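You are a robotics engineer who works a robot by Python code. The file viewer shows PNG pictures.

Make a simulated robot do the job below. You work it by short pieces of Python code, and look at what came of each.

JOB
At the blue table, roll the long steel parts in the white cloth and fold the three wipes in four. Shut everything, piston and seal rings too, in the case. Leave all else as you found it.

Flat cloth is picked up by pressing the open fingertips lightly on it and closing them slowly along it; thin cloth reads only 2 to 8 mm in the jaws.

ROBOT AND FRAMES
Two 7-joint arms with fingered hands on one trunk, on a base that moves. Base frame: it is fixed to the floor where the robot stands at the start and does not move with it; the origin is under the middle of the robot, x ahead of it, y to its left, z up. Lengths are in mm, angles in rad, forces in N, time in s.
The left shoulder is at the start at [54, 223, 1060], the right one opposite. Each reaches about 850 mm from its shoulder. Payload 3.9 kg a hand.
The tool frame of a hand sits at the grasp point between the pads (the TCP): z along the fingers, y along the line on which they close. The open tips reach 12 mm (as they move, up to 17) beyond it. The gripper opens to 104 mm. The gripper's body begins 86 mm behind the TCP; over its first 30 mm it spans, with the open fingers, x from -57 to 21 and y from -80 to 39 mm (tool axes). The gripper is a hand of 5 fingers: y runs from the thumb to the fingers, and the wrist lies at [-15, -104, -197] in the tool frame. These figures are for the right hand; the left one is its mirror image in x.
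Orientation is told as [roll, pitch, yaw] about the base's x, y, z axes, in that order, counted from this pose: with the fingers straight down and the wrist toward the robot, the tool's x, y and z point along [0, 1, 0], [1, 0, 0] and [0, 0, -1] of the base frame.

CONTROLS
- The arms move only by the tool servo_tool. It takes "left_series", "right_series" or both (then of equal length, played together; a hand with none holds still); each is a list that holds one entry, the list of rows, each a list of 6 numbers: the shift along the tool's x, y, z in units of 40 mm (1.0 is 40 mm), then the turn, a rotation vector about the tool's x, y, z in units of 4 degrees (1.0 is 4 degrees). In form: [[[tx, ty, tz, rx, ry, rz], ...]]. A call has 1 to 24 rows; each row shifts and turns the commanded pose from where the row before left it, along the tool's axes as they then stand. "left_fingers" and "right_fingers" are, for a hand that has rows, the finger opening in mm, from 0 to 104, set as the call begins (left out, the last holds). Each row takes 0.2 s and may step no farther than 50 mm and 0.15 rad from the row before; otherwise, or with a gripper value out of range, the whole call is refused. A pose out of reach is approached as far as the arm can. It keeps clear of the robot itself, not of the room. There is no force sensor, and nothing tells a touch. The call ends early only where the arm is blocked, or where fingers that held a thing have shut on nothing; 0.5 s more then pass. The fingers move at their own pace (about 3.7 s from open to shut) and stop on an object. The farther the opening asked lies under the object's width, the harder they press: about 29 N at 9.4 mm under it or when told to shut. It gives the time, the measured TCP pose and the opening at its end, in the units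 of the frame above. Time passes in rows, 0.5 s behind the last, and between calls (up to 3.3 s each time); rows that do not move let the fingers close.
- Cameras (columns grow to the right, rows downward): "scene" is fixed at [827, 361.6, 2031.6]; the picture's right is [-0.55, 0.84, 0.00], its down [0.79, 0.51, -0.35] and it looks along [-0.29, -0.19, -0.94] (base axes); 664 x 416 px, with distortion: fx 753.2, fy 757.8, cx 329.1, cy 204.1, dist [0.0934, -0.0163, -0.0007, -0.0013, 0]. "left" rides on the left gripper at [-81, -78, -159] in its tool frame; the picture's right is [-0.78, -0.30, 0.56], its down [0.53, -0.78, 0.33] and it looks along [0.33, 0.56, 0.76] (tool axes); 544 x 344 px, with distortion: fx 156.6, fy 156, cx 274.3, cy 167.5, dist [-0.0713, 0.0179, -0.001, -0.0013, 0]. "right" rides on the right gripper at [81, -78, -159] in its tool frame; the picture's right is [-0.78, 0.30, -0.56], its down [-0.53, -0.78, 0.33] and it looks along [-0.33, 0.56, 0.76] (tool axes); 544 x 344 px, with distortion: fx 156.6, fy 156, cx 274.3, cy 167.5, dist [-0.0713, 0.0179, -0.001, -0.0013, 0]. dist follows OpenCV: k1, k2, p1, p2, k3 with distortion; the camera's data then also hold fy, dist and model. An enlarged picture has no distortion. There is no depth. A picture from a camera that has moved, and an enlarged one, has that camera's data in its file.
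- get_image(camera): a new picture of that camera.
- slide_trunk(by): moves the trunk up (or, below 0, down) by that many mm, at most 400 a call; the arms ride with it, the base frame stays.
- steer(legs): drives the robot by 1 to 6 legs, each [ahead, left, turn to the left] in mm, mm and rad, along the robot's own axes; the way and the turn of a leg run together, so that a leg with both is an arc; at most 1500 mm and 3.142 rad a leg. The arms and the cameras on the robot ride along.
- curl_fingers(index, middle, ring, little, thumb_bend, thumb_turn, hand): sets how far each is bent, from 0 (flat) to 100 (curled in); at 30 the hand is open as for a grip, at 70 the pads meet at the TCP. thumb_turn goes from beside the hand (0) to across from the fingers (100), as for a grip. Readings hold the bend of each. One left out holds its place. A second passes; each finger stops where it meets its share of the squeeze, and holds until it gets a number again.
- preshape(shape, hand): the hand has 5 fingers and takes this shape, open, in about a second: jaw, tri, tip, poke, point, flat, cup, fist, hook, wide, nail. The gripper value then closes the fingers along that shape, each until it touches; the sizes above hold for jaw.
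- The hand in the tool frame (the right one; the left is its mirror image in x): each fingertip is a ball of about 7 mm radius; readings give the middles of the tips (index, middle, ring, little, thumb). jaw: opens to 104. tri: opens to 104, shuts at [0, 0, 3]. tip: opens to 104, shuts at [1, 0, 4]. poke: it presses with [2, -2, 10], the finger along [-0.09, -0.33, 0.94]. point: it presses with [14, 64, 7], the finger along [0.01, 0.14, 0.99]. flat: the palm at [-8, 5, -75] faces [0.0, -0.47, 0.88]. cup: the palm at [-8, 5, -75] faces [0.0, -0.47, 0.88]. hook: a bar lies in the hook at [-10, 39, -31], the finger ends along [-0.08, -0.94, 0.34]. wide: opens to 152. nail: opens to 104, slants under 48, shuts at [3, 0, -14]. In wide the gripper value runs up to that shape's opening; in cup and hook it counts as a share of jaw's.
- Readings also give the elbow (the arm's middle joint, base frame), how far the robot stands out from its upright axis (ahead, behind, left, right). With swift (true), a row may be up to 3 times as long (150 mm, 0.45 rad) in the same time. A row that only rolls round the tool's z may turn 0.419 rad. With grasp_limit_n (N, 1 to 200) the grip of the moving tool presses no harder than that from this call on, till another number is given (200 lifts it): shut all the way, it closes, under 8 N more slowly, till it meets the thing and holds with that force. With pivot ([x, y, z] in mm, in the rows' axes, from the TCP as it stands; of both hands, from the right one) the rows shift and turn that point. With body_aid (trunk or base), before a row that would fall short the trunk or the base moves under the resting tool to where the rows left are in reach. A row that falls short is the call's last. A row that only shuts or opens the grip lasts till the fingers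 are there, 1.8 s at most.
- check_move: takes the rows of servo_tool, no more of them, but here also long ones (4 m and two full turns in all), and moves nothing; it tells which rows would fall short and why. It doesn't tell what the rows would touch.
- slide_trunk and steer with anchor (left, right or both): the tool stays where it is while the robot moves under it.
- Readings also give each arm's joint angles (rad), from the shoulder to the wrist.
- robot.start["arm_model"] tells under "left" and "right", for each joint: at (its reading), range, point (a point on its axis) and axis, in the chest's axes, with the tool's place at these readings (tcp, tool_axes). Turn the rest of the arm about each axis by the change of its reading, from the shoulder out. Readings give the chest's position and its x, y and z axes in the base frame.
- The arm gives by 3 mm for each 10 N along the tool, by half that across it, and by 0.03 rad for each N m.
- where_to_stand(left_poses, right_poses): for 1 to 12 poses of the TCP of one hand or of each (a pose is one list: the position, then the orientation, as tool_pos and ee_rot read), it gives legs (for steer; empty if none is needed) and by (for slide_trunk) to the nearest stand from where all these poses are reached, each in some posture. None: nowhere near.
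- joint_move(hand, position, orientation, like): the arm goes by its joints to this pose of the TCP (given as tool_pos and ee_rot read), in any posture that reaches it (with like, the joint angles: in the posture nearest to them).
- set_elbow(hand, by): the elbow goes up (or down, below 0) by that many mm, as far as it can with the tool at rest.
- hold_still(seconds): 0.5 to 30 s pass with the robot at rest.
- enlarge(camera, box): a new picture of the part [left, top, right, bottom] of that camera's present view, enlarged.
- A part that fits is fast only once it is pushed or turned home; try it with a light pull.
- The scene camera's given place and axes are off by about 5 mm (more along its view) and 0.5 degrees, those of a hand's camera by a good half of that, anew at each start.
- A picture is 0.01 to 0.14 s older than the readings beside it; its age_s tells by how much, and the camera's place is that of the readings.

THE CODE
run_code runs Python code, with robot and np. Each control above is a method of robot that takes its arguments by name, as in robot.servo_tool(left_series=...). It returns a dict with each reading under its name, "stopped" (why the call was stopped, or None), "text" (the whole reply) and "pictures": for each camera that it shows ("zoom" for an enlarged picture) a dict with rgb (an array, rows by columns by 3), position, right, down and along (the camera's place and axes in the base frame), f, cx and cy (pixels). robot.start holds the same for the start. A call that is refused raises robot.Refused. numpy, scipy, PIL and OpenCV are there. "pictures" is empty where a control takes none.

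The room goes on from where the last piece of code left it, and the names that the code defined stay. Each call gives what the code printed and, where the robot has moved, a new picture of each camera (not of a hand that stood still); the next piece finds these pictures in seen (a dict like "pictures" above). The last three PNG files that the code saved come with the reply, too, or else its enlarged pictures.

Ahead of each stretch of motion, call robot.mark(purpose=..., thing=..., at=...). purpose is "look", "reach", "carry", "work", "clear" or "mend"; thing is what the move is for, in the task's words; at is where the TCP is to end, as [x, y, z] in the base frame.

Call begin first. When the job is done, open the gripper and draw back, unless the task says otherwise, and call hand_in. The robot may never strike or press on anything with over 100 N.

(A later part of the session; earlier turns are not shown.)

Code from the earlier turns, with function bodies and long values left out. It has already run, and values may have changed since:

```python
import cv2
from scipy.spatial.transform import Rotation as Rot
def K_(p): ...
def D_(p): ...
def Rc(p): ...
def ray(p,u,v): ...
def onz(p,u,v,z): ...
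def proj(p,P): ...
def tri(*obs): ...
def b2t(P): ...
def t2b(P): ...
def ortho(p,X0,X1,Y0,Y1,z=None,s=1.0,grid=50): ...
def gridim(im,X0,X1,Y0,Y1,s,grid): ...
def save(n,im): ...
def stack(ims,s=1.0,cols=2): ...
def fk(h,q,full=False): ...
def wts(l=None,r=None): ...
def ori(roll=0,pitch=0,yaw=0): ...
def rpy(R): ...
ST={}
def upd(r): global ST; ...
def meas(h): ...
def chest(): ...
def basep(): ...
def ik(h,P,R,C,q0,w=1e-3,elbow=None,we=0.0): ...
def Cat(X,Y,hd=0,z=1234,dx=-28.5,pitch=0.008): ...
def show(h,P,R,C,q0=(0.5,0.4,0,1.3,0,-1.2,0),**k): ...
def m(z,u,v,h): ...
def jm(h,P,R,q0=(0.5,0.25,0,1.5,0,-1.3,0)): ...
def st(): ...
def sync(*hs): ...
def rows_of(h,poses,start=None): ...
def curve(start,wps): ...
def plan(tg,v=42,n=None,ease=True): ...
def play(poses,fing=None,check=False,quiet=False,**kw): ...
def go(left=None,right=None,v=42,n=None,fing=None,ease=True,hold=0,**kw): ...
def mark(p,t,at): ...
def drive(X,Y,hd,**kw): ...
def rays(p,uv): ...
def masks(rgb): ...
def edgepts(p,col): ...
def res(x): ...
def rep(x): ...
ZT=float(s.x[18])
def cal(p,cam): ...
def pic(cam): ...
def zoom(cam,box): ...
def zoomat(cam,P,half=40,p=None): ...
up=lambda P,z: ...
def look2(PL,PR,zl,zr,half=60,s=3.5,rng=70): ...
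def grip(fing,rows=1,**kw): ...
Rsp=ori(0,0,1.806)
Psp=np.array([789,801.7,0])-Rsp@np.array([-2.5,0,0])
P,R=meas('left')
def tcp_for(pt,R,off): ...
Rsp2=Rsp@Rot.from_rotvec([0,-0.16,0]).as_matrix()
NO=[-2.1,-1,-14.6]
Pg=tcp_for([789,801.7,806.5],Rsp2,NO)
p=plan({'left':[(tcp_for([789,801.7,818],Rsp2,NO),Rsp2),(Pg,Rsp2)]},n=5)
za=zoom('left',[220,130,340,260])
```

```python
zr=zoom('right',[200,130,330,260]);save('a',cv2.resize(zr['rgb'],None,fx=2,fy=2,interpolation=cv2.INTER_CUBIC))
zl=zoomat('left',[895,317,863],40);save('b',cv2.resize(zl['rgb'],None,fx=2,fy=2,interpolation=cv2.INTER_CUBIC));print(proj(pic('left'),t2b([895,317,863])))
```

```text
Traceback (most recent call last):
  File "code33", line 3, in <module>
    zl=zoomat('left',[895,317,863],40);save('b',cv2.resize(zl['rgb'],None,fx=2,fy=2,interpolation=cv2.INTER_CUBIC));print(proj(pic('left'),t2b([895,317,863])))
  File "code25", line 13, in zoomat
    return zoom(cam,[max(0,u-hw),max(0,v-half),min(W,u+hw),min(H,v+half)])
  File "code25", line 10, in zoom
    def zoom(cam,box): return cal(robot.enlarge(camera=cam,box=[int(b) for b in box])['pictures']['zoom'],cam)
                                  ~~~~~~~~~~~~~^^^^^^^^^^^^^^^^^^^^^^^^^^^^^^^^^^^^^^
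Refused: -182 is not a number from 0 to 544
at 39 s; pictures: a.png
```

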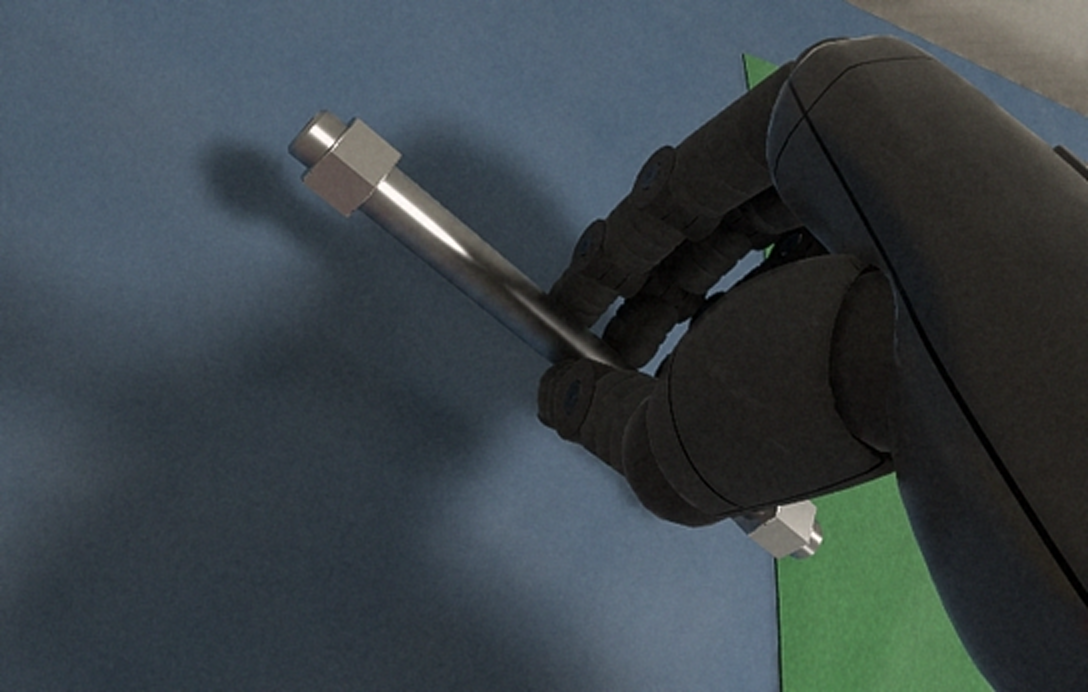

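```python
def inhand(h,z,e1,e2,Ln):
    P,R=meas(h);o,d1=ray(z,*e1);_,d2=ray(z,*e2);o=R.T@(b2t(o)-P);d1=R.T@b2t(d1);d2=R.T@b2t(d2)
    for t in np.arange(150,215,5.):
        A=o+t*d1;b=d2@(o-A);disc=b*b-((o-A)@(o-A)-Ln*Ln)
        if disc<0: continue
        B=o+(-b+np.sqrt(disc))*d2;M=A+(B-A)*(0-A[0])/(B-A)[0]
        print(t,A.round(1),B.round(1),'at x=0',M.round(1),'width scale mm/px',round(t/z['f'],3))
inhand('right',zr,(305/2,132/2),(812/2,541/2),170)
```

```text
150.0 [ 79.2  -5.5 -23.8] [-87.5 -11.5   9.1] at x=0 [ 0.  -8.4 -8.2] width scale mm/px 0.374
155.0 [ 79.2  -3.2 -19.4] [-88.1 -11.3   9.7] at x=0 [ 0.  -7.  -5.6] width scale mm/px 0.386
160.0 [ 79.1  -0.8 -15.1] [-88.7 -11.   10.3] at x=0 [ 0.  -5.6 -3.1] width scale mm/px 0.399
165.0 [ 79.1   1.6 -10.7] [-89.1 -10.9  10.7] at x=0 [ 0.  -4.3 -0.6] width scale mm/px 0.411
170.0 [79.1  4.  -6.3] [-89.4 -10.7  11. ] at x=0 [ 0.  -2.9  1.8] width scale mm/px 0.424
175.0 [79.   6.4 -1.9] [-89.6 -10.7  11.2] at x=0 [ 0.  -1.6  4.3] width scale mm/px 0.436
180.0 [79.   8.8  2.5] [-89.7 -10.7  11.3] at x=0 [ 0.  -0.3  6.6] width scale mm/px 0.448
185.0 [79.  11.2  6.9] [-89.6 -10.7  11.2] at x=0 [0.  0.9 8.9] width scale mm/px 0.461
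190.0 [78.9 13.5 11.3] [-89.3 -10.8  10.9] at x=0 [ 0.   2.1 11.1] width scale mm/px 0.473
195.0 [78.9 15.9 15.7] [-88.9 -11.   10.5] at x=0 [ 0.   3.3 13.2] width scale mm/px 0.486
200.0 [78.9 18.3 20.1] [-88.2 -11.2   9.8] at x=0 [ 0.   4.4 15.3] width scale mm/px 0.498
205.0 [78.9 20.7 24.5] [-87.3 -11.6   9. ] at x=0 [ 0.   5.4 17.1] width scale mm/px 0.511
210.0 [78.8 23.1 28.9] [-86.2 -12.    7.8] at x=0 [ 0.   6.3 18.8] width scale mm/px 0.523
at 39 s; pictures: none, as the robot has not moved
```

```python
def align(Rg,dt,dw):
    "smallest turn of Rg that takes tool vector dt onto world vector dw"
    a=Rg@np.array(dt,float);a/=np.linalg.norm(a);b=np.array(dw,float)/np.linalg.norm(dw);c=np.cross(a,b);s=np.linalg.norm(c)
    return Rot.from_rotvec(c/max(s,1e-9)*np.arctan2(s,a@b)).as_matrix()@Rg
Rp=align(ori(),[168.5,15.7,-13],[0,1,0]);print(rpy(Rp))
OFF=[-5,-2.9,3.3]
Ph=tcp_for([514,63,835],Rp,OFF)
p=plan({'right':[([800,250,905],ori(0,0,-0.3)),([600,110,895],ori(-0.04,0,0)),(Ph,Rp)]},v=44)
c=play(p,check=True)
if 'every row is in reach' in c['text']:
    mark('carry','rod',Ph);r=play(p)
    zr=zoom('right',[200,130,330,260]);save('a',cv2.resize(zr['rgb'],None,fx=1.5,fy=1.5,interpolation=cv2.INTER_CUBIC))
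    zs=zoom('scene',[460,120,664,360]);save('o1',ortho(zs,380,740,-120,260,z=ZT+35,s=2.4,grid=20))
```

```text
[-0.077  0.004  0.093]
every row is in reach
right fingertips at the last pose, as now bent (base frame): [[243.0, 471.0, 833.0], [257.0, 460.0, 836.0], [270.0, 451.0, 840.0], [283.0, 443.0, 853.0], [238.0, 449.0, 835.0]]
right at [515.   68.  838.2] [-0.079  0.007  0.093] err [-1.4 -0.4  0.3] w 2.7 q [ 0.04  1.77 -1.35  2.44 -0.47 -0.92  2.06] elb [ 404. -121. 1281.]
at 42 s; pictures: scene, right, a.png, o1.png
```

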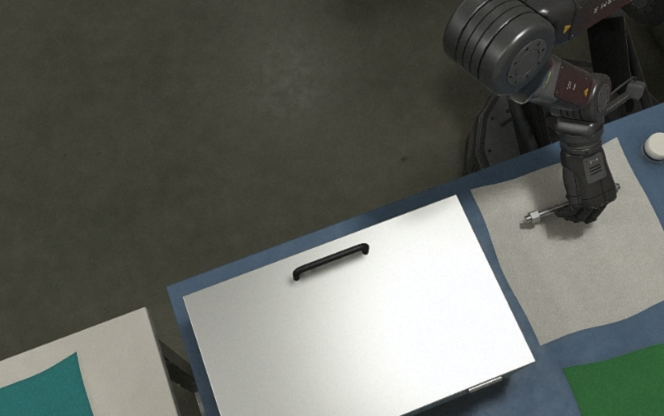

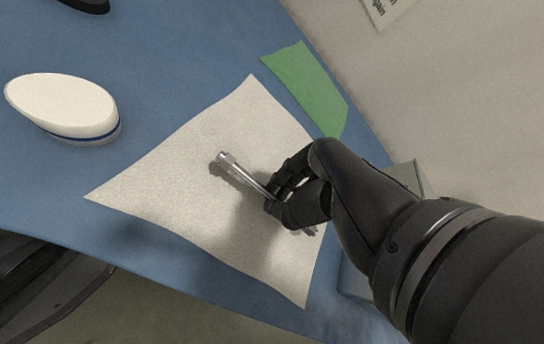

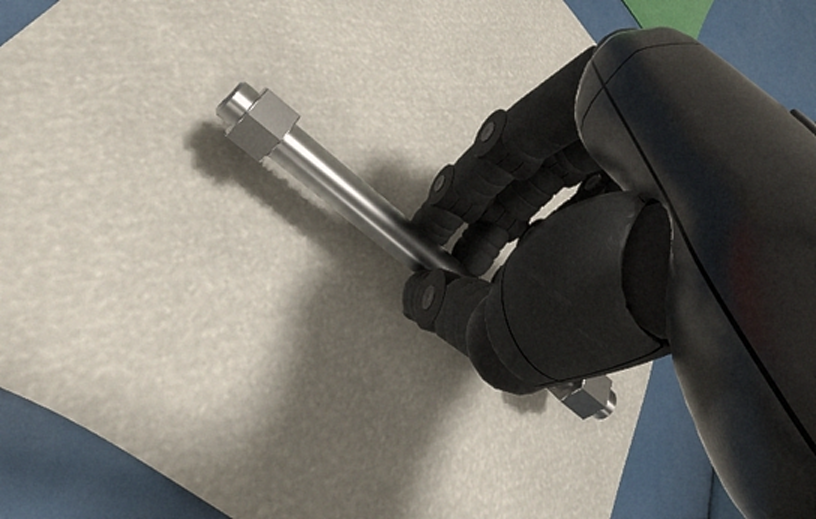

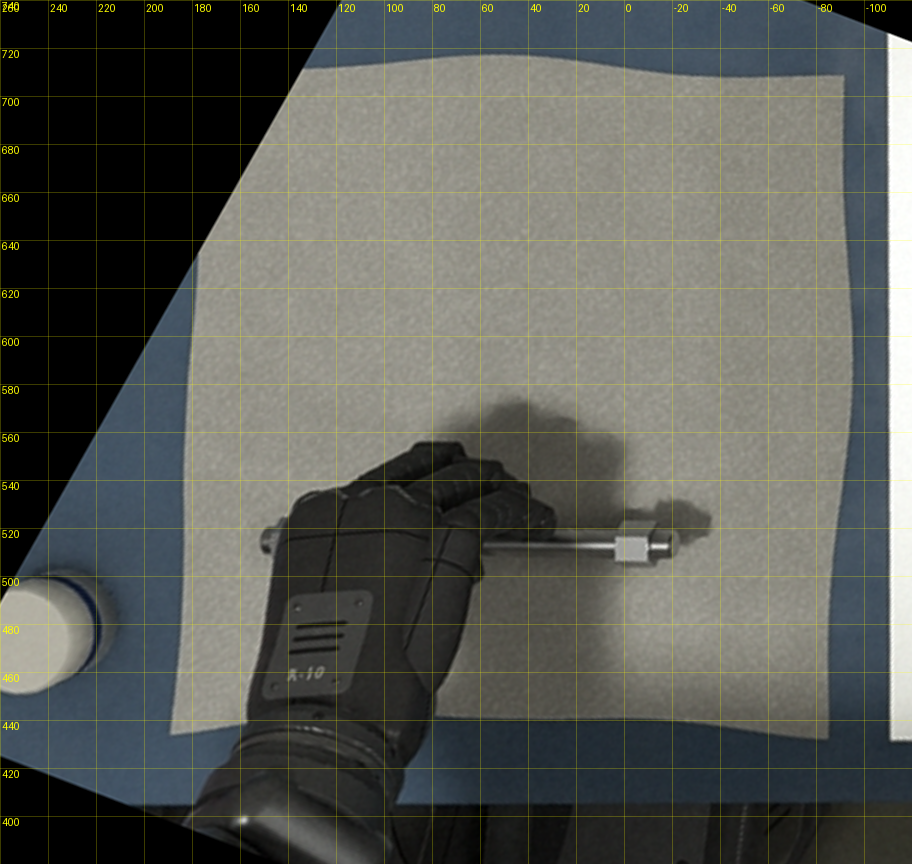

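```python
Pd=tcp_for([514,63,812.5],Rp,OFF)
mark('carry','rod',Pd)
r=go(right=[(Pd,Rp)],n=3)
mark('clear','rod',Pd+[0,0,60])
r=grip({'right':30})
Pn=np.array([845,477,0]);Rn=ori(0,0,1.447)
Rn2=Rn@Rot.from_rotvec([0,0.0,0]).as_matrix()
p=plan({'right':[(Pd+[3,0,45],Rp),([640,200,900],ori(0,0,0.5)),([800,430,885],ori(0,0,1.25)),(up(Pn,845),Rn)]},v=46)
c=play(p,check=True)
print(len(p['right']))
```

```text
right at [515.5  68.3 815.3] [-0.077  0.007  0.092] err [-0.9 -0.2 -0.1] w 2.7 q [ 0.03  1.69 -1.35  2.38 -0.48 -0.93  2.05] elb [ 404. -123. 1256.]
right at [515.3  68.  815.3] [-0.079  0.007  0.092] err [-1.1 -0.4 -0.1] w 29.4 q [ 0.03  1.69 -1.36  2.38 -0.49 -0.93  2.05] elb [ 404. -123. 1256.]
every row is in reach
right fingertips at the last pose, as now bent (base frame): [[82.0, 975.0, 841.0], [94.0, 988.0, 841.0], [105.0, 1000.0, 845.0], [112.0, 1013.0, 857.0], [119.0, 949.0, 842.0]]
17
at 45 s; pictures: scene, right
```

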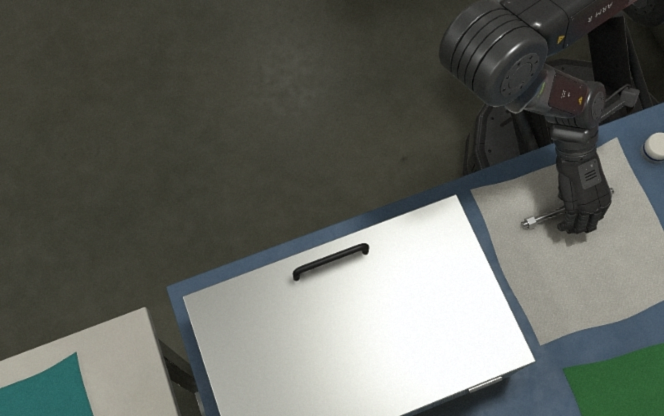

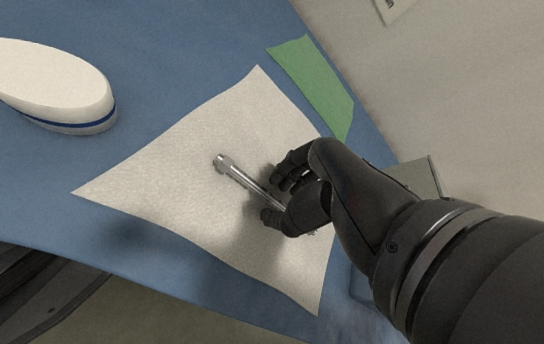

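```python
mark('reach','nozzle',up(Pn,845))
p=plan({'right':[(Pd+[3,0,45],Rp),([640,200,900],ori(0,0,0.5)),([800,430,885],ori(0,0,1.25)),(up(Pn,842),Rn)]},v=46)
r=play(p,fing={'right':42})
look2(None,Pn,0,ZT+11,half=70,rng=95)
```

```text
right at [844.8 475.7 841.3] [0.003 0.004 1.446] err [-0.2 -1.3 -0.7] w 39.7 q [ 0.98  0.26 -0.89  0.87  1.32 -1.09 -0.9 ] elb [ 600.  194. 1066.]
at 49 s; pictures: scene, right, o1.png
```

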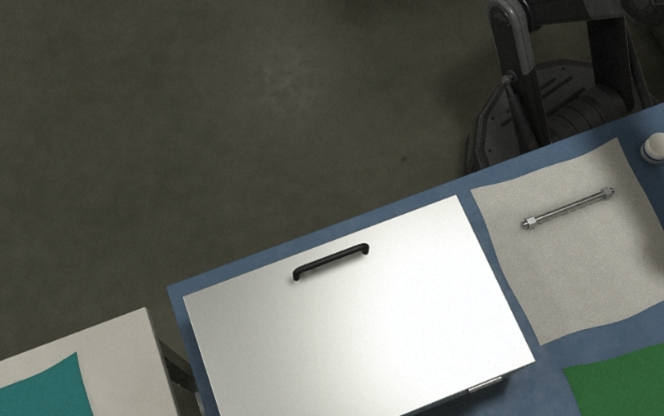

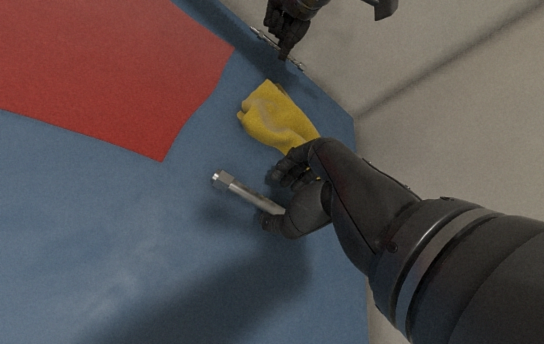

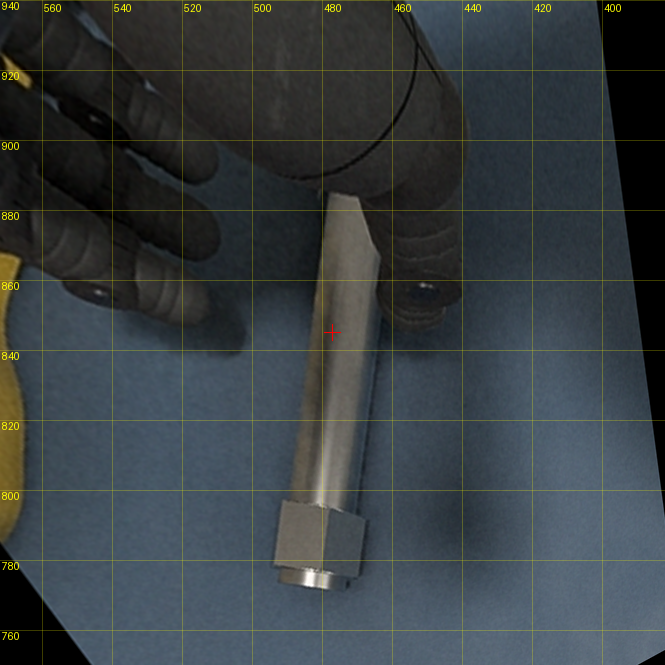

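```python
Pn=np.array([844,474.5,0])
mark('reach','nozzle',up(Pn,811))
r=go(right=[(up(Pn,811),Rn)],n=3)
r=grip({'right':0});print(ST['right_fingertips'])
mark('carry','nozzle',up(Pn,850))
r=go(right=[(up(Pn,850),Rn)],n=4)
zr=zoom('right',[200,130,330,260]);save('a',cv2.resize(zr['rgb'],None,fx=2,fy=2,interpolation=cv2.INTER_CUBIC))
```

```text
right at [844.2 473.9 811.9] [0.003 0.002 1.446] err [ 0.2 -0.6  0.9] w 40.2 q [ 0.96  0.23 -0.88  0.78  1.32 -1.05 -0.98] elb [ 595.  202. 1058.]
right at [844.6 474.4 811.7] [0.002 0.    1.446] err [ 0.6 -0.1  0.7] w 9.2 q [ 0.96  0.23 -0.88  0.78  1.32 -1.05 -0.98] elb [ 595.  202. 1058.]
[[7.7, 11.9, 3.6], [-11.4, 11.1, 3.9], [-26.3, 9.8, -0.8], [-43.5, 8.0, -12.5], [2.3, -13.9, 3.1]]
right at [844.8 473.6 849.1] [0.003 0.003 1.446] err [ 0.8 -0.9 -0.9] w 8.9 q [ 0.98  0.27 -0.87  0.9   1.3  -1.11 -0.88] elb [ 601.  189. 1066.]
at 54 s; pictures: scene, right, a.png
```

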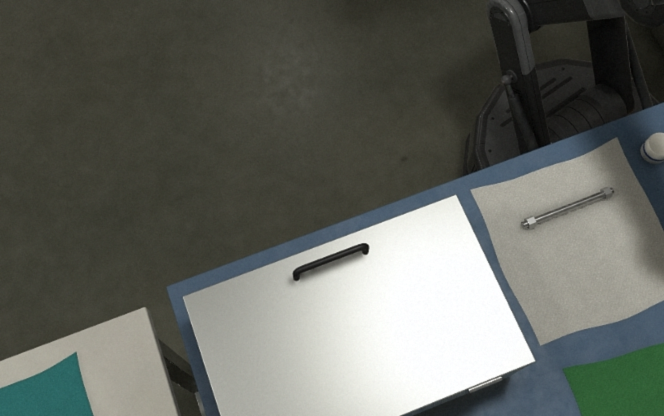

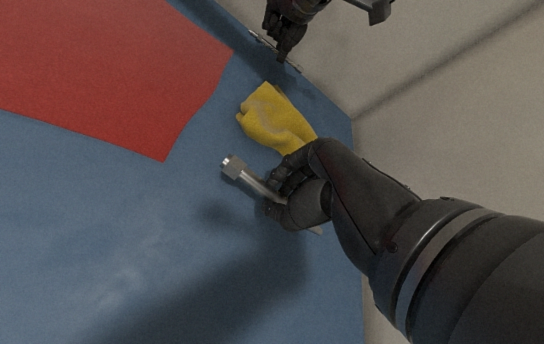

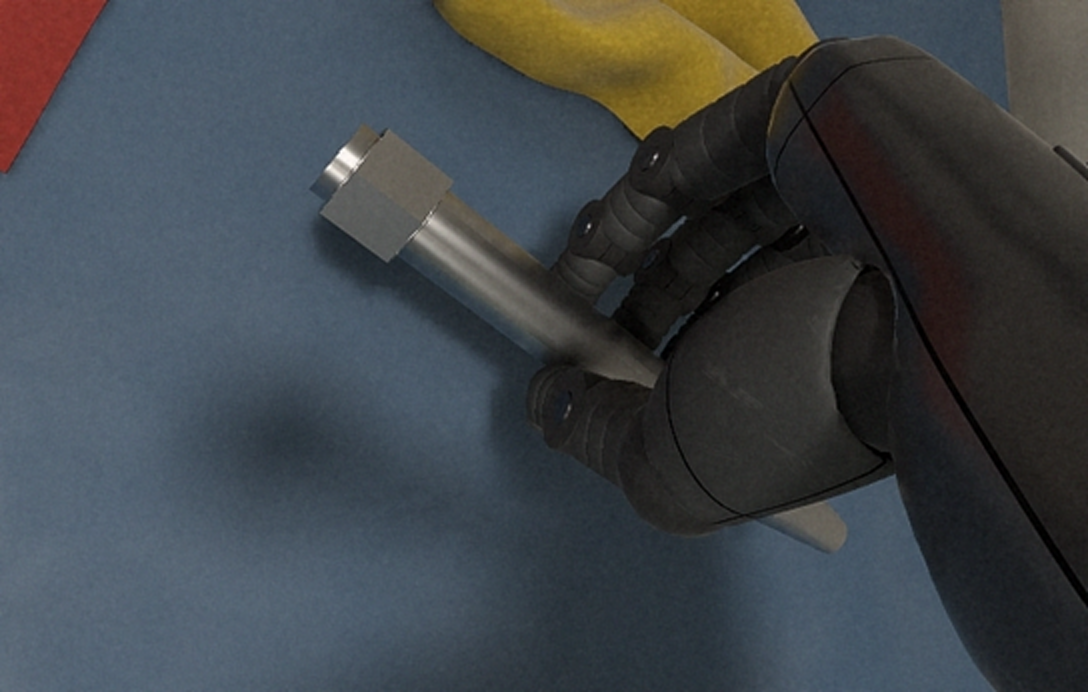

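```python
inhand('right',zr,(340/2,162/2),(838/2,540/2),161)
mark('carry','nozzle and spindle',[690,20,885])
r=go(left=[([785,785,870],Rsp2)],right=[([825,470,885],ori(0,0,1.2))],n=4)
r=drive(100,80,0)
```

```text
150.0 [ 73.7  -7.4 -23.5] [-85.5 -11.9   0.4] at x=0 [  0.   -9.5 -12.5] width scale mm/px 0.374
155.0 [ 73.4  -5.  -19.1] [-86.2 -11.6   1. ] at x=0 [ 0.  -8.  -9.9] width scale mm/px 0.386
160.0 [ 73.1  -2.7 -14.7] [-86.8 -11.3   1.6] at x=0 [ 0.  -6.6 -7.3] width scale mm/px 0.399
165.0 [ 72.8  -0.3 -10.3] [-87.4 -11.1   2.1] at x=0 [ 0.  -5.2 -4.7] width scale mm/px 0.411
170.0 [72.5  2.  -5.9] [-87.7 -11.    2.4] at x=0 [ 0.  -3.9 -2.1] width scale mm/px 0.424
175.0 [72.2  4.4 -1.5] [-88.  -10.9   2.7] at x=0 [ 0.  -2.5  0.4] width scale mm/px 0.436
180.0 [71.9  6.7  2.9] [-88.1 -10.8   2.8] at x=0 [ 0.  -1.2  2.8] width scale mm/px 0.448
185.0 [71.6  9.1  7.3] [-88.1 -10.8   2.7] at x=0 [0.  0.1 5.2] width scale mm/px 0.461
190.0 [71.4 11.4 11.7] [-87.8 -10.9   2.5] at x=0 [0.  1.4 7.6] width scale mm/px 0.473
195.0 [71.1 13.8 16.1] [-87.4 -11.1   2.1] at x=0 [0.  2.6 9.8] width scale mm/px 0.486
200.0 [70.8 16.1 20.5] [-86.7 -11.4   1.5] at x=0 [ 0.   3.8 11.9] width scale mm/px 0.498
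205.0 [70.5 18.5 24.9] [-85.8 -11.7   0.6] at x=0 [ 0.   4.8 13.9] width scale mm/px 0.511
210.0 [70.2 20.8 29.3] [-84.5 -12.2  -0.6] at x=0 [ 0.   5.8 15.7] width scale mm/px 0.523
STOPPED stopped in row 4 (left hand): the held thing left the tool; the commanded pose is now the measured one
left at [784.4 785.3 869.9] [-0.159 -0.002  1.806] err [-0.6  0.3 -0.1] w 0.0 q [ 0.99  0.18 -0.86  0.92  0.12 -1.78  2.03] elb [ 464.  736. 1066.]
right at [825.1 468.4 884.4] [0.  0.  1.2] err [ 0.1 -1.6 -0.6] w 9.5 q [ 0.93  0.41 -0.91  1.26  1.12 -1.08 -0.38] elb [ 592.  145. 1061.]
left [712.3 315.4 869.6] [-0.159 -0.002  1.556] w 0.0 q [ 0.99  0.18 -0.86  0.92  0.12 -1.77  2.03] elb [ 390.  345. 1066.]
right [673.5  -2.2 884.1] [0.   0.   0.95] w 8.4 q [ 0.93  0.41 -0.91  1.26  1.12 -1.08 -0.38] elb [ 367. -258. 1060.]
base [101.688  73.731  -0.   ] chest [  77.   79. 1236.] out [640.0, 330.0, 340.0, 420.0] t 58.6 stopped None
at 59 s; pictures: scene, right, left
```

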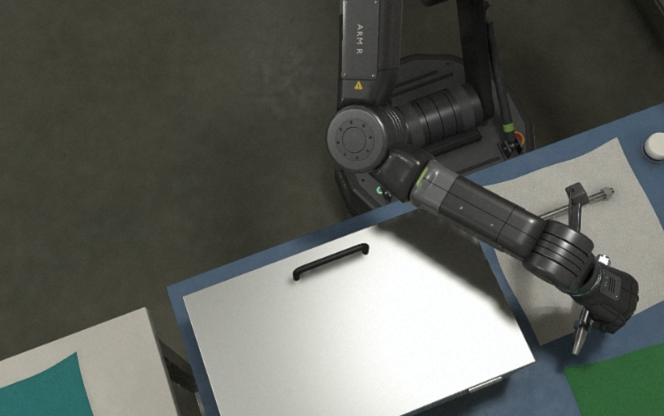

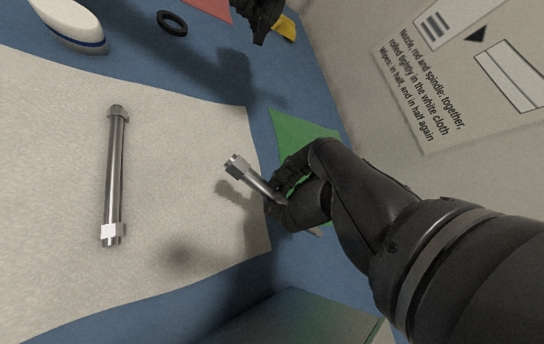

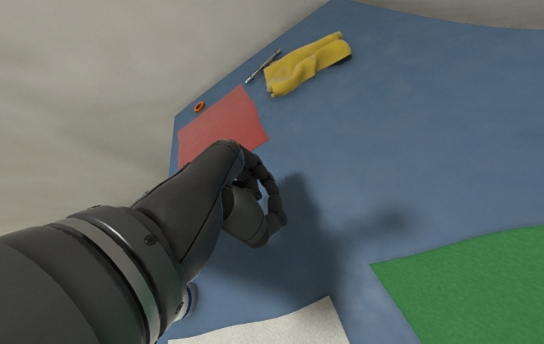

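```python
_play=play
def play(*a,**k):
    ok=k.pop('ok',False);r=_play(*a,**k)
    if r.get('stopped'):
        sync()
        if not ok: raise RuntimeError('stopped: '+r['stopped'])
    return r
zr=zoom('right',[60,85,180,265]);save('o1',ortho(zr,470,560,-50,180,z=ZT+10.5,s=4,grid=10))
zl=zoom('left',[230,30,310,100]);save('o2',ortho(zl,650,920,700,880,z=ZT+7,s=3,grid=20))
zr=zoom('right',[200,130,330,260]);save('a',cv2.resize(zr['rgb'],None,fx=2,fy=2,interpolation=cv2.INTER_CUBIC))
```

```text
at 59 s; pictures: o1.png, o2.png, a.png
```

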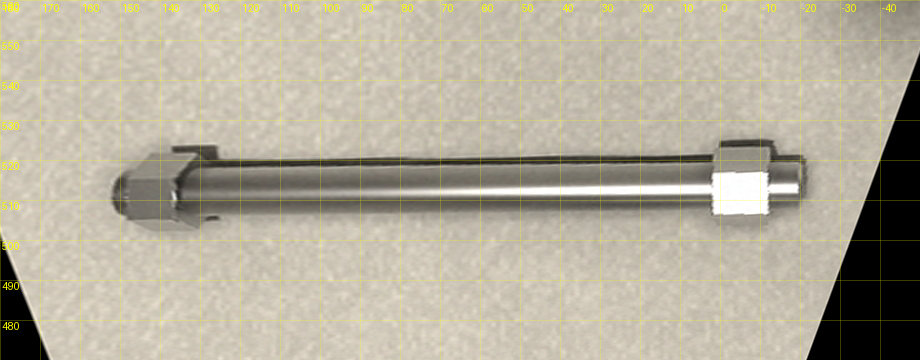

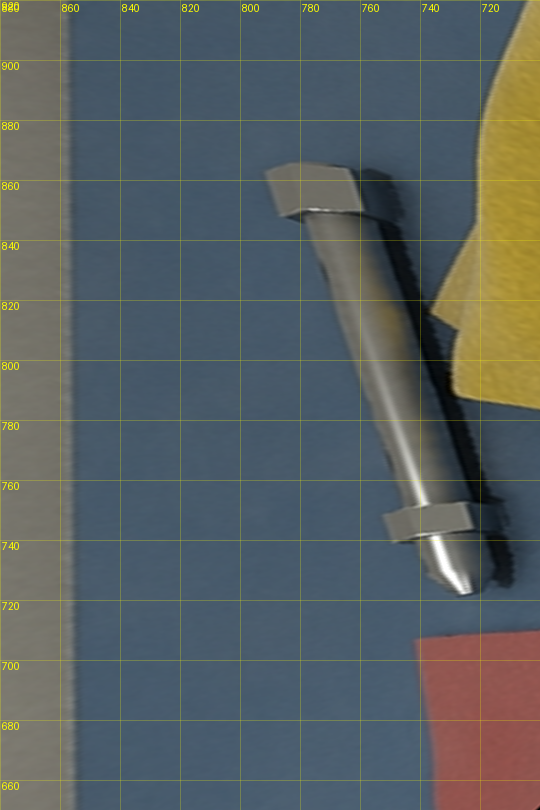

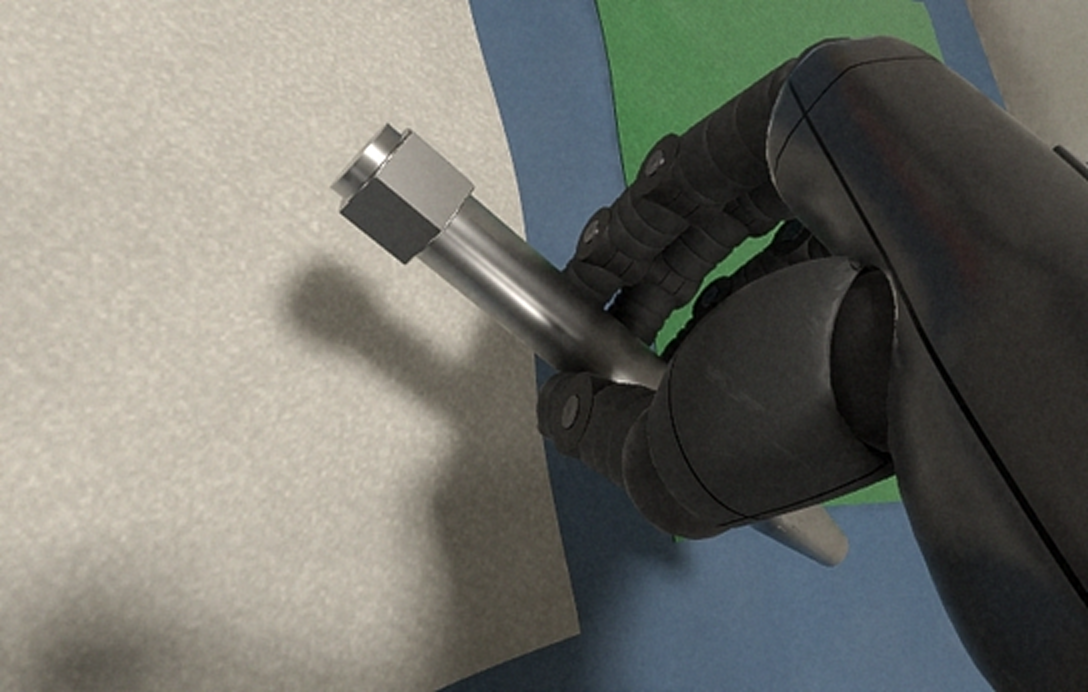

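```python
inhand('right',zr,(361/2,155/2),(842/2,556/2),161)
```

```text
150.0 [ 70.7  -5.1 -25.1] [-88.  -15.3   0.1] at x=0 [  0.   -9.6 -13.9] width scale mm/px 0.374
155.0 [ 70.4  -2.6 -20.8] [-88.7 -15.    0.8] at x=0 [  0.   -8.1 -11.3] width scale mm/px 0.386
160.0 [ 70.   -0.2 -16.4] [-89.3 -14.7   1.4] at x=0 [ 0.  -6.6 -8.6] width scale mm/px 0.399
165.0 [ 69.6   2.3 -12.1] [-89.9 -14.6   1.8] at x=0 [ 0.  -5.1 -6. ] width scale mm/px 0.411
170.0 [69.3  4.7 -7.7] [-90.3 -14.4   2.2] at x=0 [ 0.  -3.6 -3.4] width scale mm/px 0.424
175.0 [68.9  7.1 -3.4] [-90.5 -14.3   2.4] at x=0 [ 0.  -2.1 -0.9] width scale mm/px 0.436
180.0 [68.6  9.6  1. ] [-90.6 -14.3   2.6] at x=0 [ 0.  -0.7  1.6] width scale mm/px 0.448
185.0 [68.2 12.   5.3] [-90.6 -14.3   2.5] at x=0 [0.  0.7 4.1] width scale mm/px 0.461
190.0 [67.8 14.5  9.7] [-90.4 -14.4   2.3] at x=0 [0.  2.1 6.5] width scale mm/px 0.473
195.0 [67.5 16.9 14. ] [-90.  -14.5   1.9] at x=0 [0.  3.4 8.8] width scale mm/px 0.486
200.0 [67.1 19.3 18.4] [-89.3 -14.8   1.3] at x=0 [ 0.   4.7 11. ] width scale mm/px 0.498
205.0 [66.8 21.8 22.7] [-88.4 -15.1   0.5] at x=0 [ 0.   5.9 13.1] width scale mm/px 0.511
210.0 [66.4 24.2 27.1] [-87.1 -15.6  -0.7] at x=0 [ 0.   7.  15.1] width scale mm/px 0.523
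at 59 s; pictures: none, as the robot has not moved
```

```python
NOFF=[-11,-3.4,1.0]
Rp=align(ori(0,0.45,0),[159.3,22.5,-3],[0,1,0]);print(rpy(Rp))
Ph=tcp_for([537,53,842],Rp,NOFF)
mark('carry','nozzle',Ph)
r=go(right=[([590,45,875],ori(0,0.25,0.45)),(Ph,Rp)],v=40)
zs=zoom('scene',[490,140,650,270]);save('o1',np.vstack([ortho(zs,480,580,-60,180,z=ZT+42,s=3.5,grid=20),ortho(zs,480,580,-60,180,z=ZT+10.5,s=3.5,grid=20)]))
zr=zoom('right',[200,130,330,260]);save('a',cv2.resize(zr['rgb'],None,fx=2,fy=2,interpolation=cv2.INTER_CUBIC))
```

```text
[0.049 0.447 0.156]
right at [538.4  64.5 841.8] [0.047 0.447 0.155] err [-0.6  0.1 -0.1] w 8.9 q [ 0.79  0.23 -1.    1.52  0.65 -1.62  0.83] elb [ 351. -200. 1016.]
at 61 s; pictures: scene, right, o1.png, a.png
```

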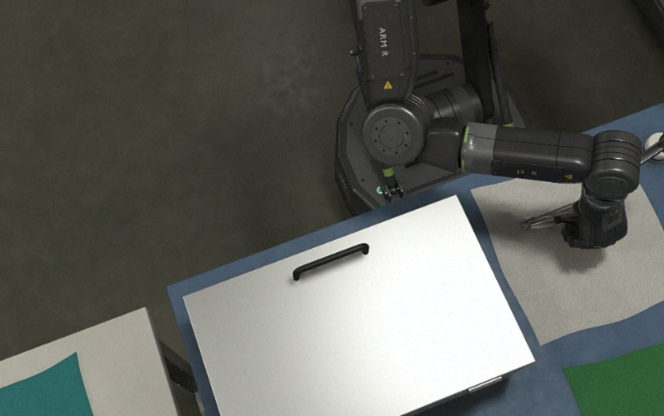

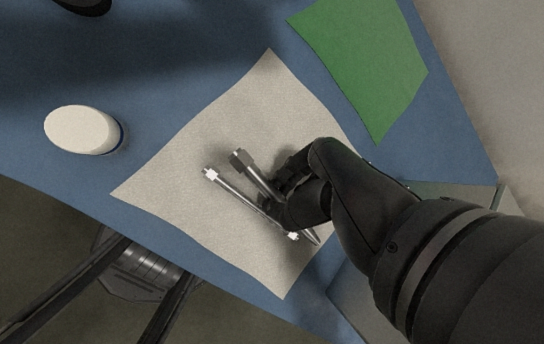

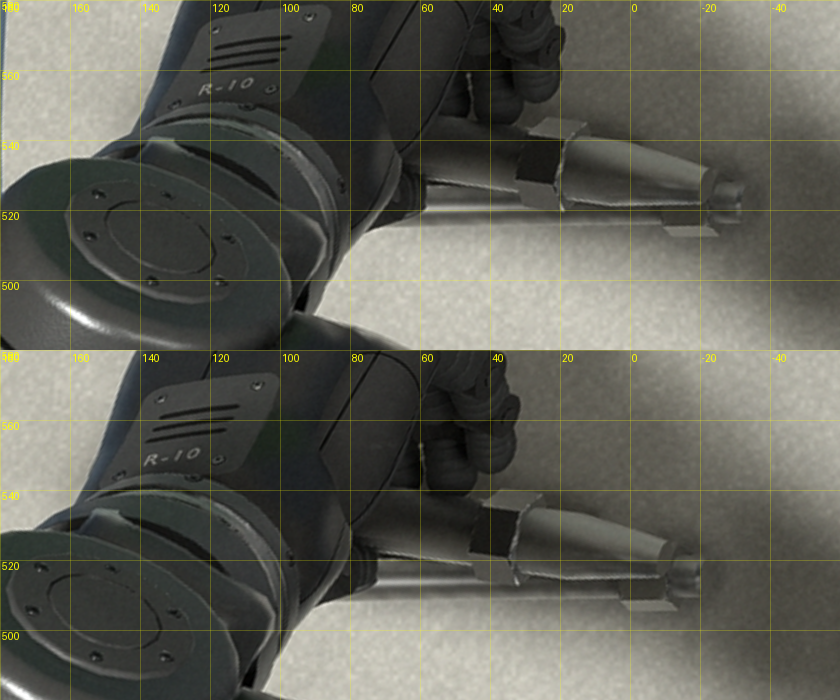

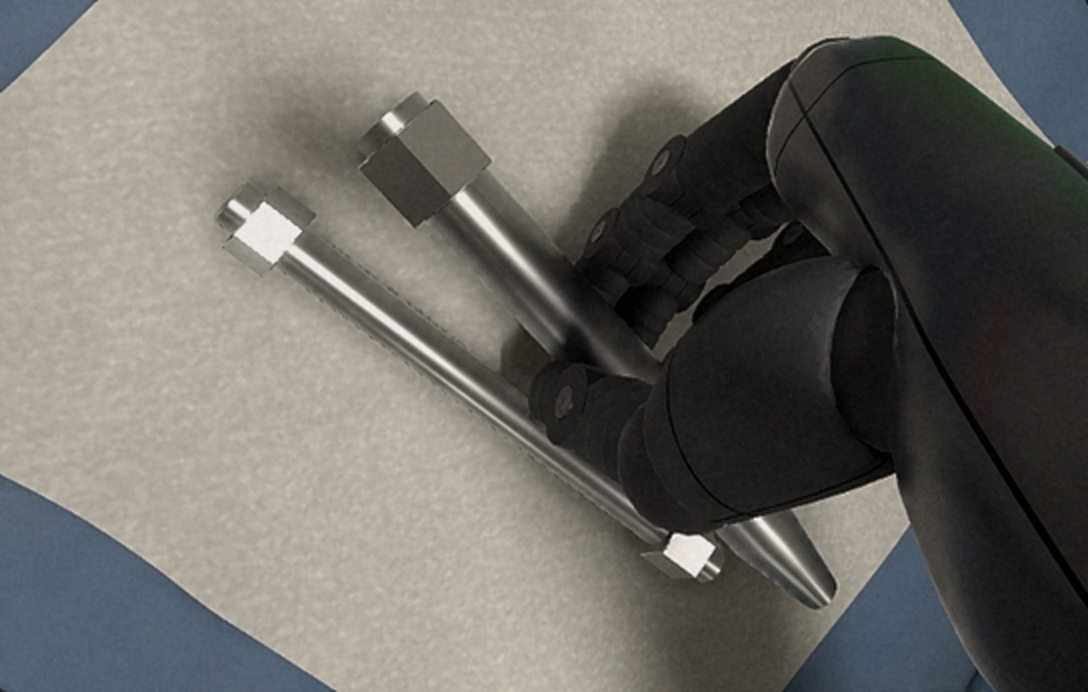

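```python
uv=proj(zs,t2b([527,-22.5,ZT+42]))[0]
B,e=tri((zs,*uv),(zr,822/2,598/2));B=b2t(B);print(B,e)
o,d=ray(zr,389/2,120/2);o=b2t(o);d=b2t(d);b=d@(o-B);disc=b*b-((o-B)@(o-B)-161**2);print(disc)
for t in np.arange(150,200,5.):
    A=o+t*d;print(t,A.round(1),np.linalg.norm(A-B).round(1))
print(ST['right_fingertips']);P,R=meas('right');print([(P+R@np.array(t)).round(1) for t in ST['right_fingertips']])
```

```text
[526.728 -25.11  846.474] [1.6, 1.6]
550.8177426562252
150.0 [543.6 133.4 869.8] 161.1
155.0 [544.2 133.3 864.8] 160.4
160.0 [544.8 133.2 859.8] 159.9
165.0 [545.4 133.1 854.9] 159.5
170.0 [546.  133.  849.9] 159.3
175.0 [546.6 132.9 845. ] 159.3
180.0 [547.1 132.8 840. ] 159.4
185.0 [547.7 132.7 835. ] 159.7
190.0 [548.3 132.6 830.1] 160.1
195.0 [548.9 132.6 825.1] 160.7
[[4.1, 11.8, 2.9], [-11.9, 9.2, 2.6], [-28.1, 5.9, -0.9], [-43.5, 8.0, -12.5], [2.9, -13.5, 2.2]]
[array([547.1,  70.1, 834.3]), array([547.1,  53.9, 835. ]), array([547.8,  37.5, 838.9]), array([556.8,  22.7, 847.8]), array([525. ,  65.4, 845.8])]
at 61 s; pictures: none, as the robot has not moved
```

```python
P,R=meas('right');NOFF=R.T@(np.array([537,54,843.])-P);dt=R.T@np.array([20.8,158,-11.5])
Rp=align(R,dt,[0,1,0]);print(rpy(Rp),NOFF)
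Pd=tcp_for([536.5,52,817],Rp,NOFF)
mark('carry','nozzle',Pd)
r=go(right=[(Pd+[0,0,10],Rp),(Pd,Rp)],n=4)
mark('clear','nozzle',Pd+[0,0,70])
r=grip({'right':26})
r=go(right=[(Pd+[4,0,30],Rp),([560,20,900],ori(0,0.1,0.3))],v=35)
zs=zoom('scene',[490,140,650,270]);zr=zoomat('right',[525,60,810],60)
save('o1',np.vstack([ortho(zs,480,580,-60,180,z=ZT+10.5,s=3.5,grid=20),ortho(zr,480,580,-60,180,z=ZT+10.5,s=3.5,grid=20)]))
```

```text
[0.125 0.43  0.318] [-10.112  -3.212  -0.266]
right at [535.9  62.6 816.4] [0.124 0.429 0.315] err [-0.6 -0.  -0.2] w 1.1 q [ 0.75  0.26 -1.    1.49  0.7  -1.48  0.67] elb [ 340. -212. 1007.]
right at [537.1  63.4 819.7] [0.126 0.424 0.32 ] err [0.6 0.8 3.1] w 28.4 q [ 0.76  0.26 -1.    1.49  0.7  -1.48  0.67] elb [ 341. -212. 1009.]
right at [559.7  19.8 900.6] [0.002 0.098 0.301] err [-0.3 -0.2  0.6] w 27.3 q [ 0.78  0.45 -0.99  1.87  0.53 -1.48  0.75] elb [ 334. -272. 1028.]
at 65 s; pictures: scene, right, o1.png
```

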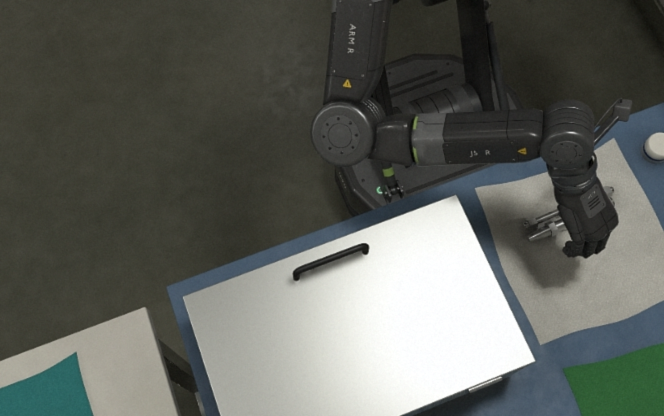

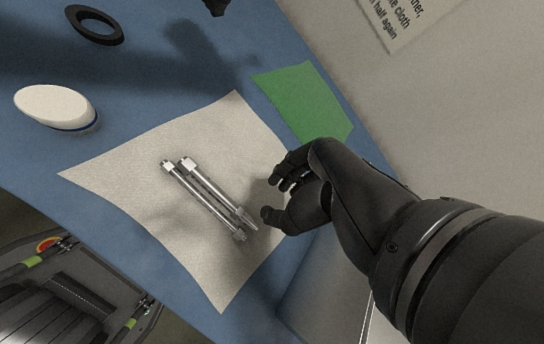

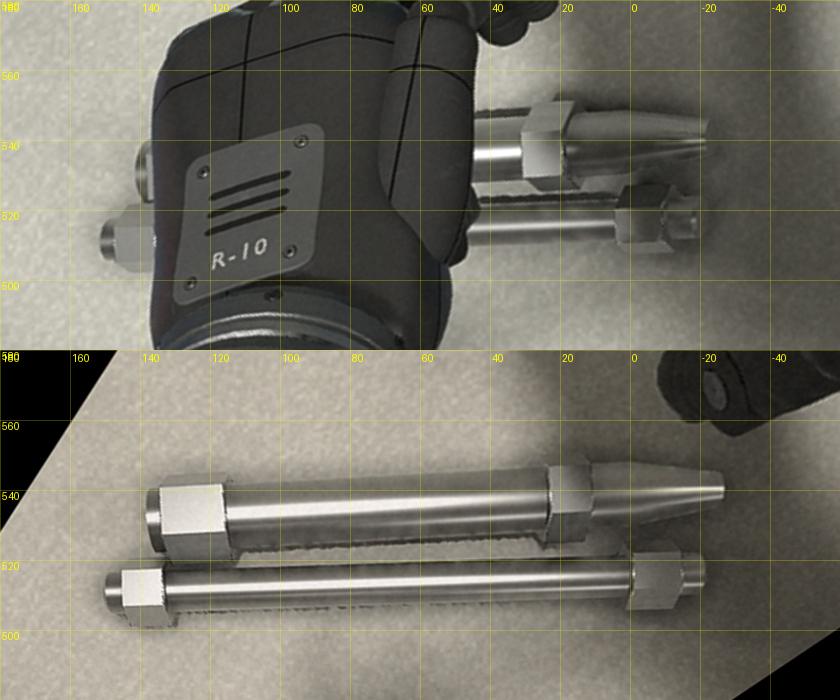

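```python
mark('mend','spindle',[795,762,870])
r=upd(robot.preshape(shape='tri',hand='left'))
r=drive(262,390,0.25)
zz=zoomat('left',[795,760,805],70);save('o1',ortho(zz,690,890,690,850,z=ZT+7,s=4,grid=20));print(ST['left_fingertips'])
```

```text
left [790.2 775.  870.1] [-0.159 -0.002  1.807] w 102.3 q [ 0.99  0.18 -0.86  0.92  0.12 -1.77  2.03] elb [ 472.  724. 1066.]
right [716.1 451.6 900.5] [0.002 0.099 0.554] w 27.3 q [ 0.78  0.45 -0.99  1.87  0.53 -1.48  0.75] elb [ 570.  113. 1028.]
base [259.48  395.941   0.257] chest [ 234.  387. 1236.] out [630.0, 330.0, 340.0, 420.0] t 69.3 stopped None
[[-8.3, 59.3, 2.7], [8.7, 58.7, 3.4], [25.2, -6.5, -55.1], [36.2, -8.9, -61.2], [-0.2, -60.2, 1.2]]
at 69 s; pictures: scene, right, left, o1.png
```

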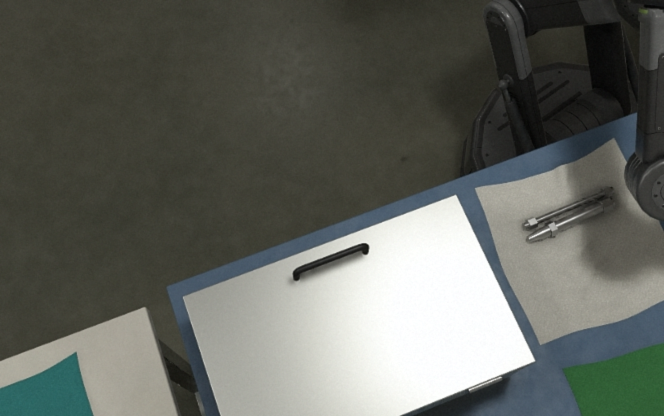

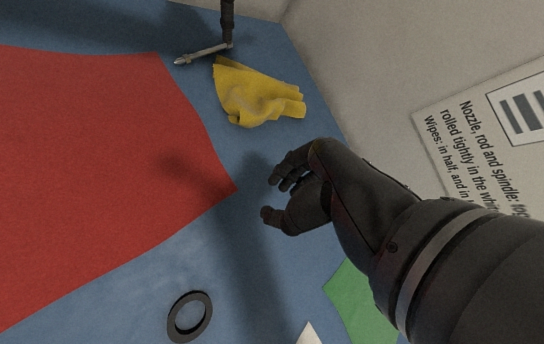

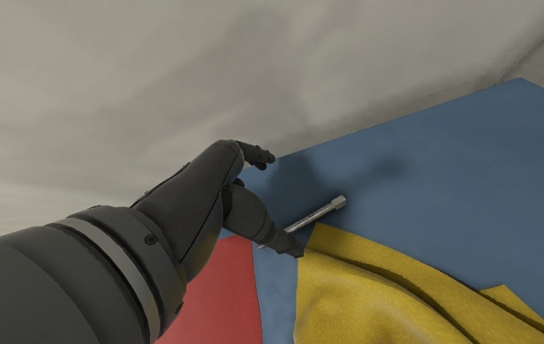

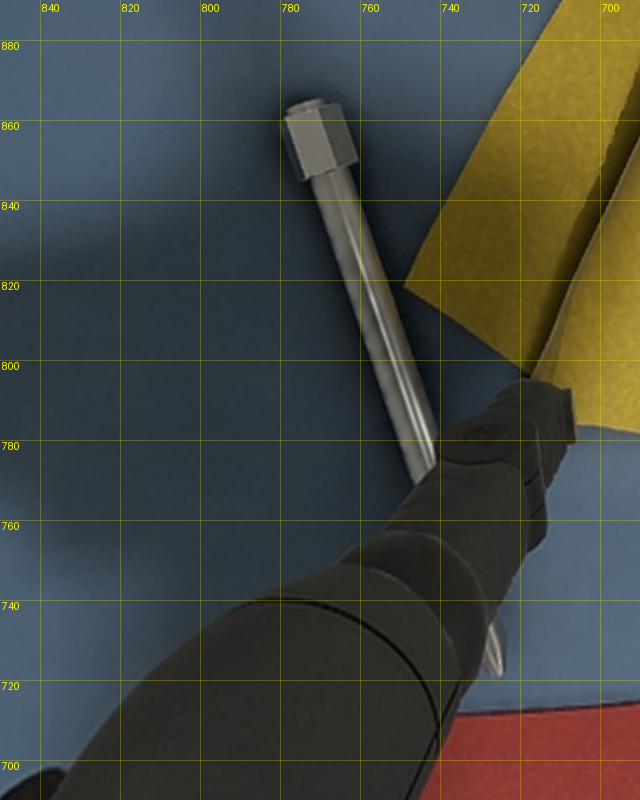

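```python
Rsp=ori(0,0,1.901);Psp=np.array([793.5,749.9,0])+Rsp@np.array([0,3,0])
mark('reach','spindle',up(Psp,810))
p=plan({'left':[(up(Psp,850),Rsp)]},n=5);p['left']+=[p['left'][-1]]*7
p['left']+=[(up(Psp,z),Rsp) for z in(836,822,814,810.5)]
play(p,check=True)
r=play(p,fing={'left':28},grasp_limit_n=10);print(ST['left_fingertips'])
za=zoom('left',[220,130,340,260]);save('a',stack([za['rgb']],1.5,1))
```

```text
left hand would fall short: row 14, 16 (row 14: the arm is stretched; short by 13.0 mm and 0.0 rad; the last pose is in reach with the trunk moved by -150.0 mm; with body_aid the robot looks for a place from which the rows are in reach)
left fingertips at the last pose, as now bent (base frame): [[-207.0, 1107.0, 808.0], [-212.0, 1090.0, 807.0], [-153.0, 1056.0, 866.0], [-154.0, 1045.0, 873.0], [-95.0, 1065.0, 809.0]]
left at [792.9 752.7 835.3] [-0.002  0.002  1.905] err [ 0.4 -0.  24.8] w 29.4 q [ 1.21 -0.15 -0.81  0.11  0.12 -1.52  1.99] elb [ 525.  630. 1134.]
[[-9.0, 20.9, 4.7], [8.6, 21.3, 4.5], [24.2, -7.7, -55.3], [36.2, -8.9, -61.2], [0.5, -23.0, 3.1]]
at 73 s; pictures: scene, left, a.png
```

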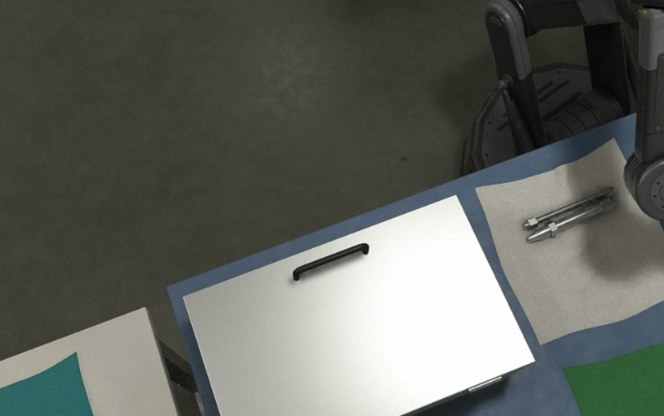

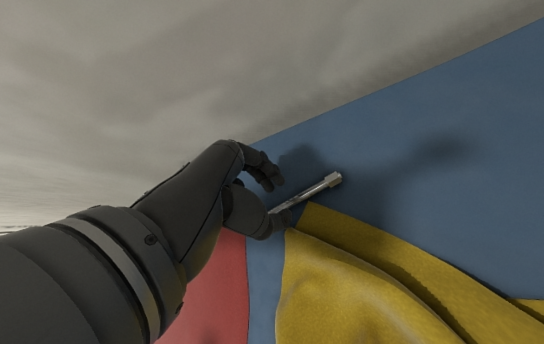

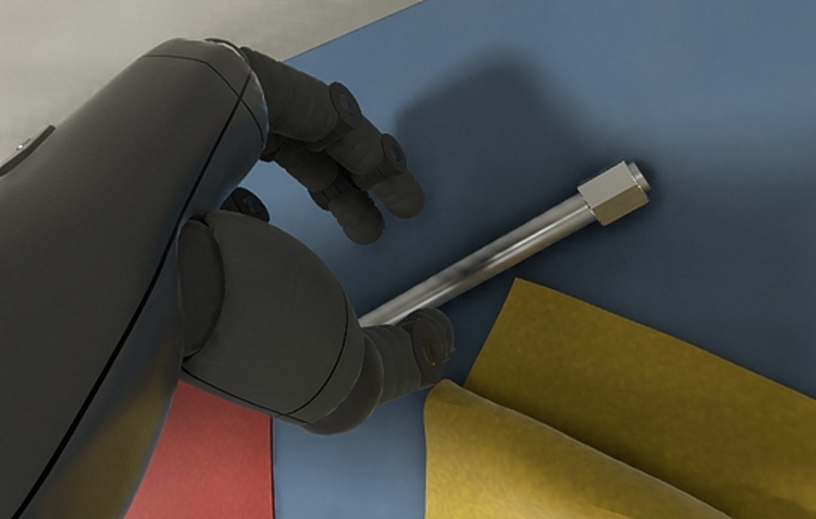

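```python
def chk(poses):
    n=max(len(p) for p in poses.values());poses={h:list(p)+[p[-1]]*(n-len(p)) for h,p in poses.items()}
    idx=list(range(n)) if n<=24 else sorted(set(np.round(np.linspace(0,n-1,24)).astype(int)))
    c=robot.check_move(**{h+'_series':[rows_of(h,[p[i] for i in idx])] for h,p in poses.items()})
    if 'fall short' in c['text'] or 'every row is in reach' not in c['text']: raise RuntimeError(c['text'])
def play(poses,fing=None,ok=False,nochk=False,**k):
    if not nochk: chk(poses)
    r=_play(poses,fing,**k)
    if r.get('stopped'):
        sync()
        if not ok: raise RuntimeError('stopped: '+r['stopped'])
    return r
mark('reach','spindle',up(Psp,810))
r=upd(robot.slide_trunk(by=-45,anchor='left'));st();sync()
r=go(left=[(up(Psp,810),Rsp)],n=4);print(ST['left_fingertips'])
za=zoom('left',[220,130,340,260]);save('a',stack([za['rgb']],1.5,1))
```

```text
left [794.1 752.7 834.9] [-0.     0.002  1.905] w 29.4 q [ 1.24 -0.17 -0.96  0.04  0.27 -1.49  1.98] elb [ 528.  620. 1137.]
right [716.5 451.6 895.7] [0.002 0.099 0.554] w 27.3 q [ 0.78  0.45 -0.99  1.87  0.53 -1.48  0.75] elb [ 571.  113. 1023.]
base [259.48  395.941   0.257] chest [ 234.  387. 1231.] out [650.0, 340.0, 290.0, 420.0] t 73.7 stopped None
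Traceback (most recent call last):
  File "code47", line 16, in <module>
    r=go(left=[(up(Psp,810),Rsp)],n=4);print(ST['left_fingertips'])
  File "code17", line 62, in go
    return play(p,fing,**kw)
  File "code47", line 8, in play
    if not nochk: chk(poses)
                  ~~~^^^^^^^
  File "code47", line 6, in chk
    if 'fall short' in c['text'] or 'every row is in reach' not in c['text']: raise RuntimeError(c['text'])
                                                                              ^^^^^^^^^^^^^^^^^^^^^^^^^^^^^
RuntimeError: left hand would fall short: row 2, 3 (row 2: the arm is stretched; short by 6.0 mm and 0.0 rad; the last pose is in reach with the trunk moved by -150.0 mm; with body_aid the robot looks for a place from which the rows are in reach)
left fingertips at the last pose, as now bent (base frame): [[-171.0, 1096.0, 807.0], [-177.0, 1078.0, 807.0], [-154.0, 1056.0, 865.0], [-155.0, 1044.0, 872.0], [-132.0, 1074.0, 807.0]]
at 74 s; pictures: scene, right
```

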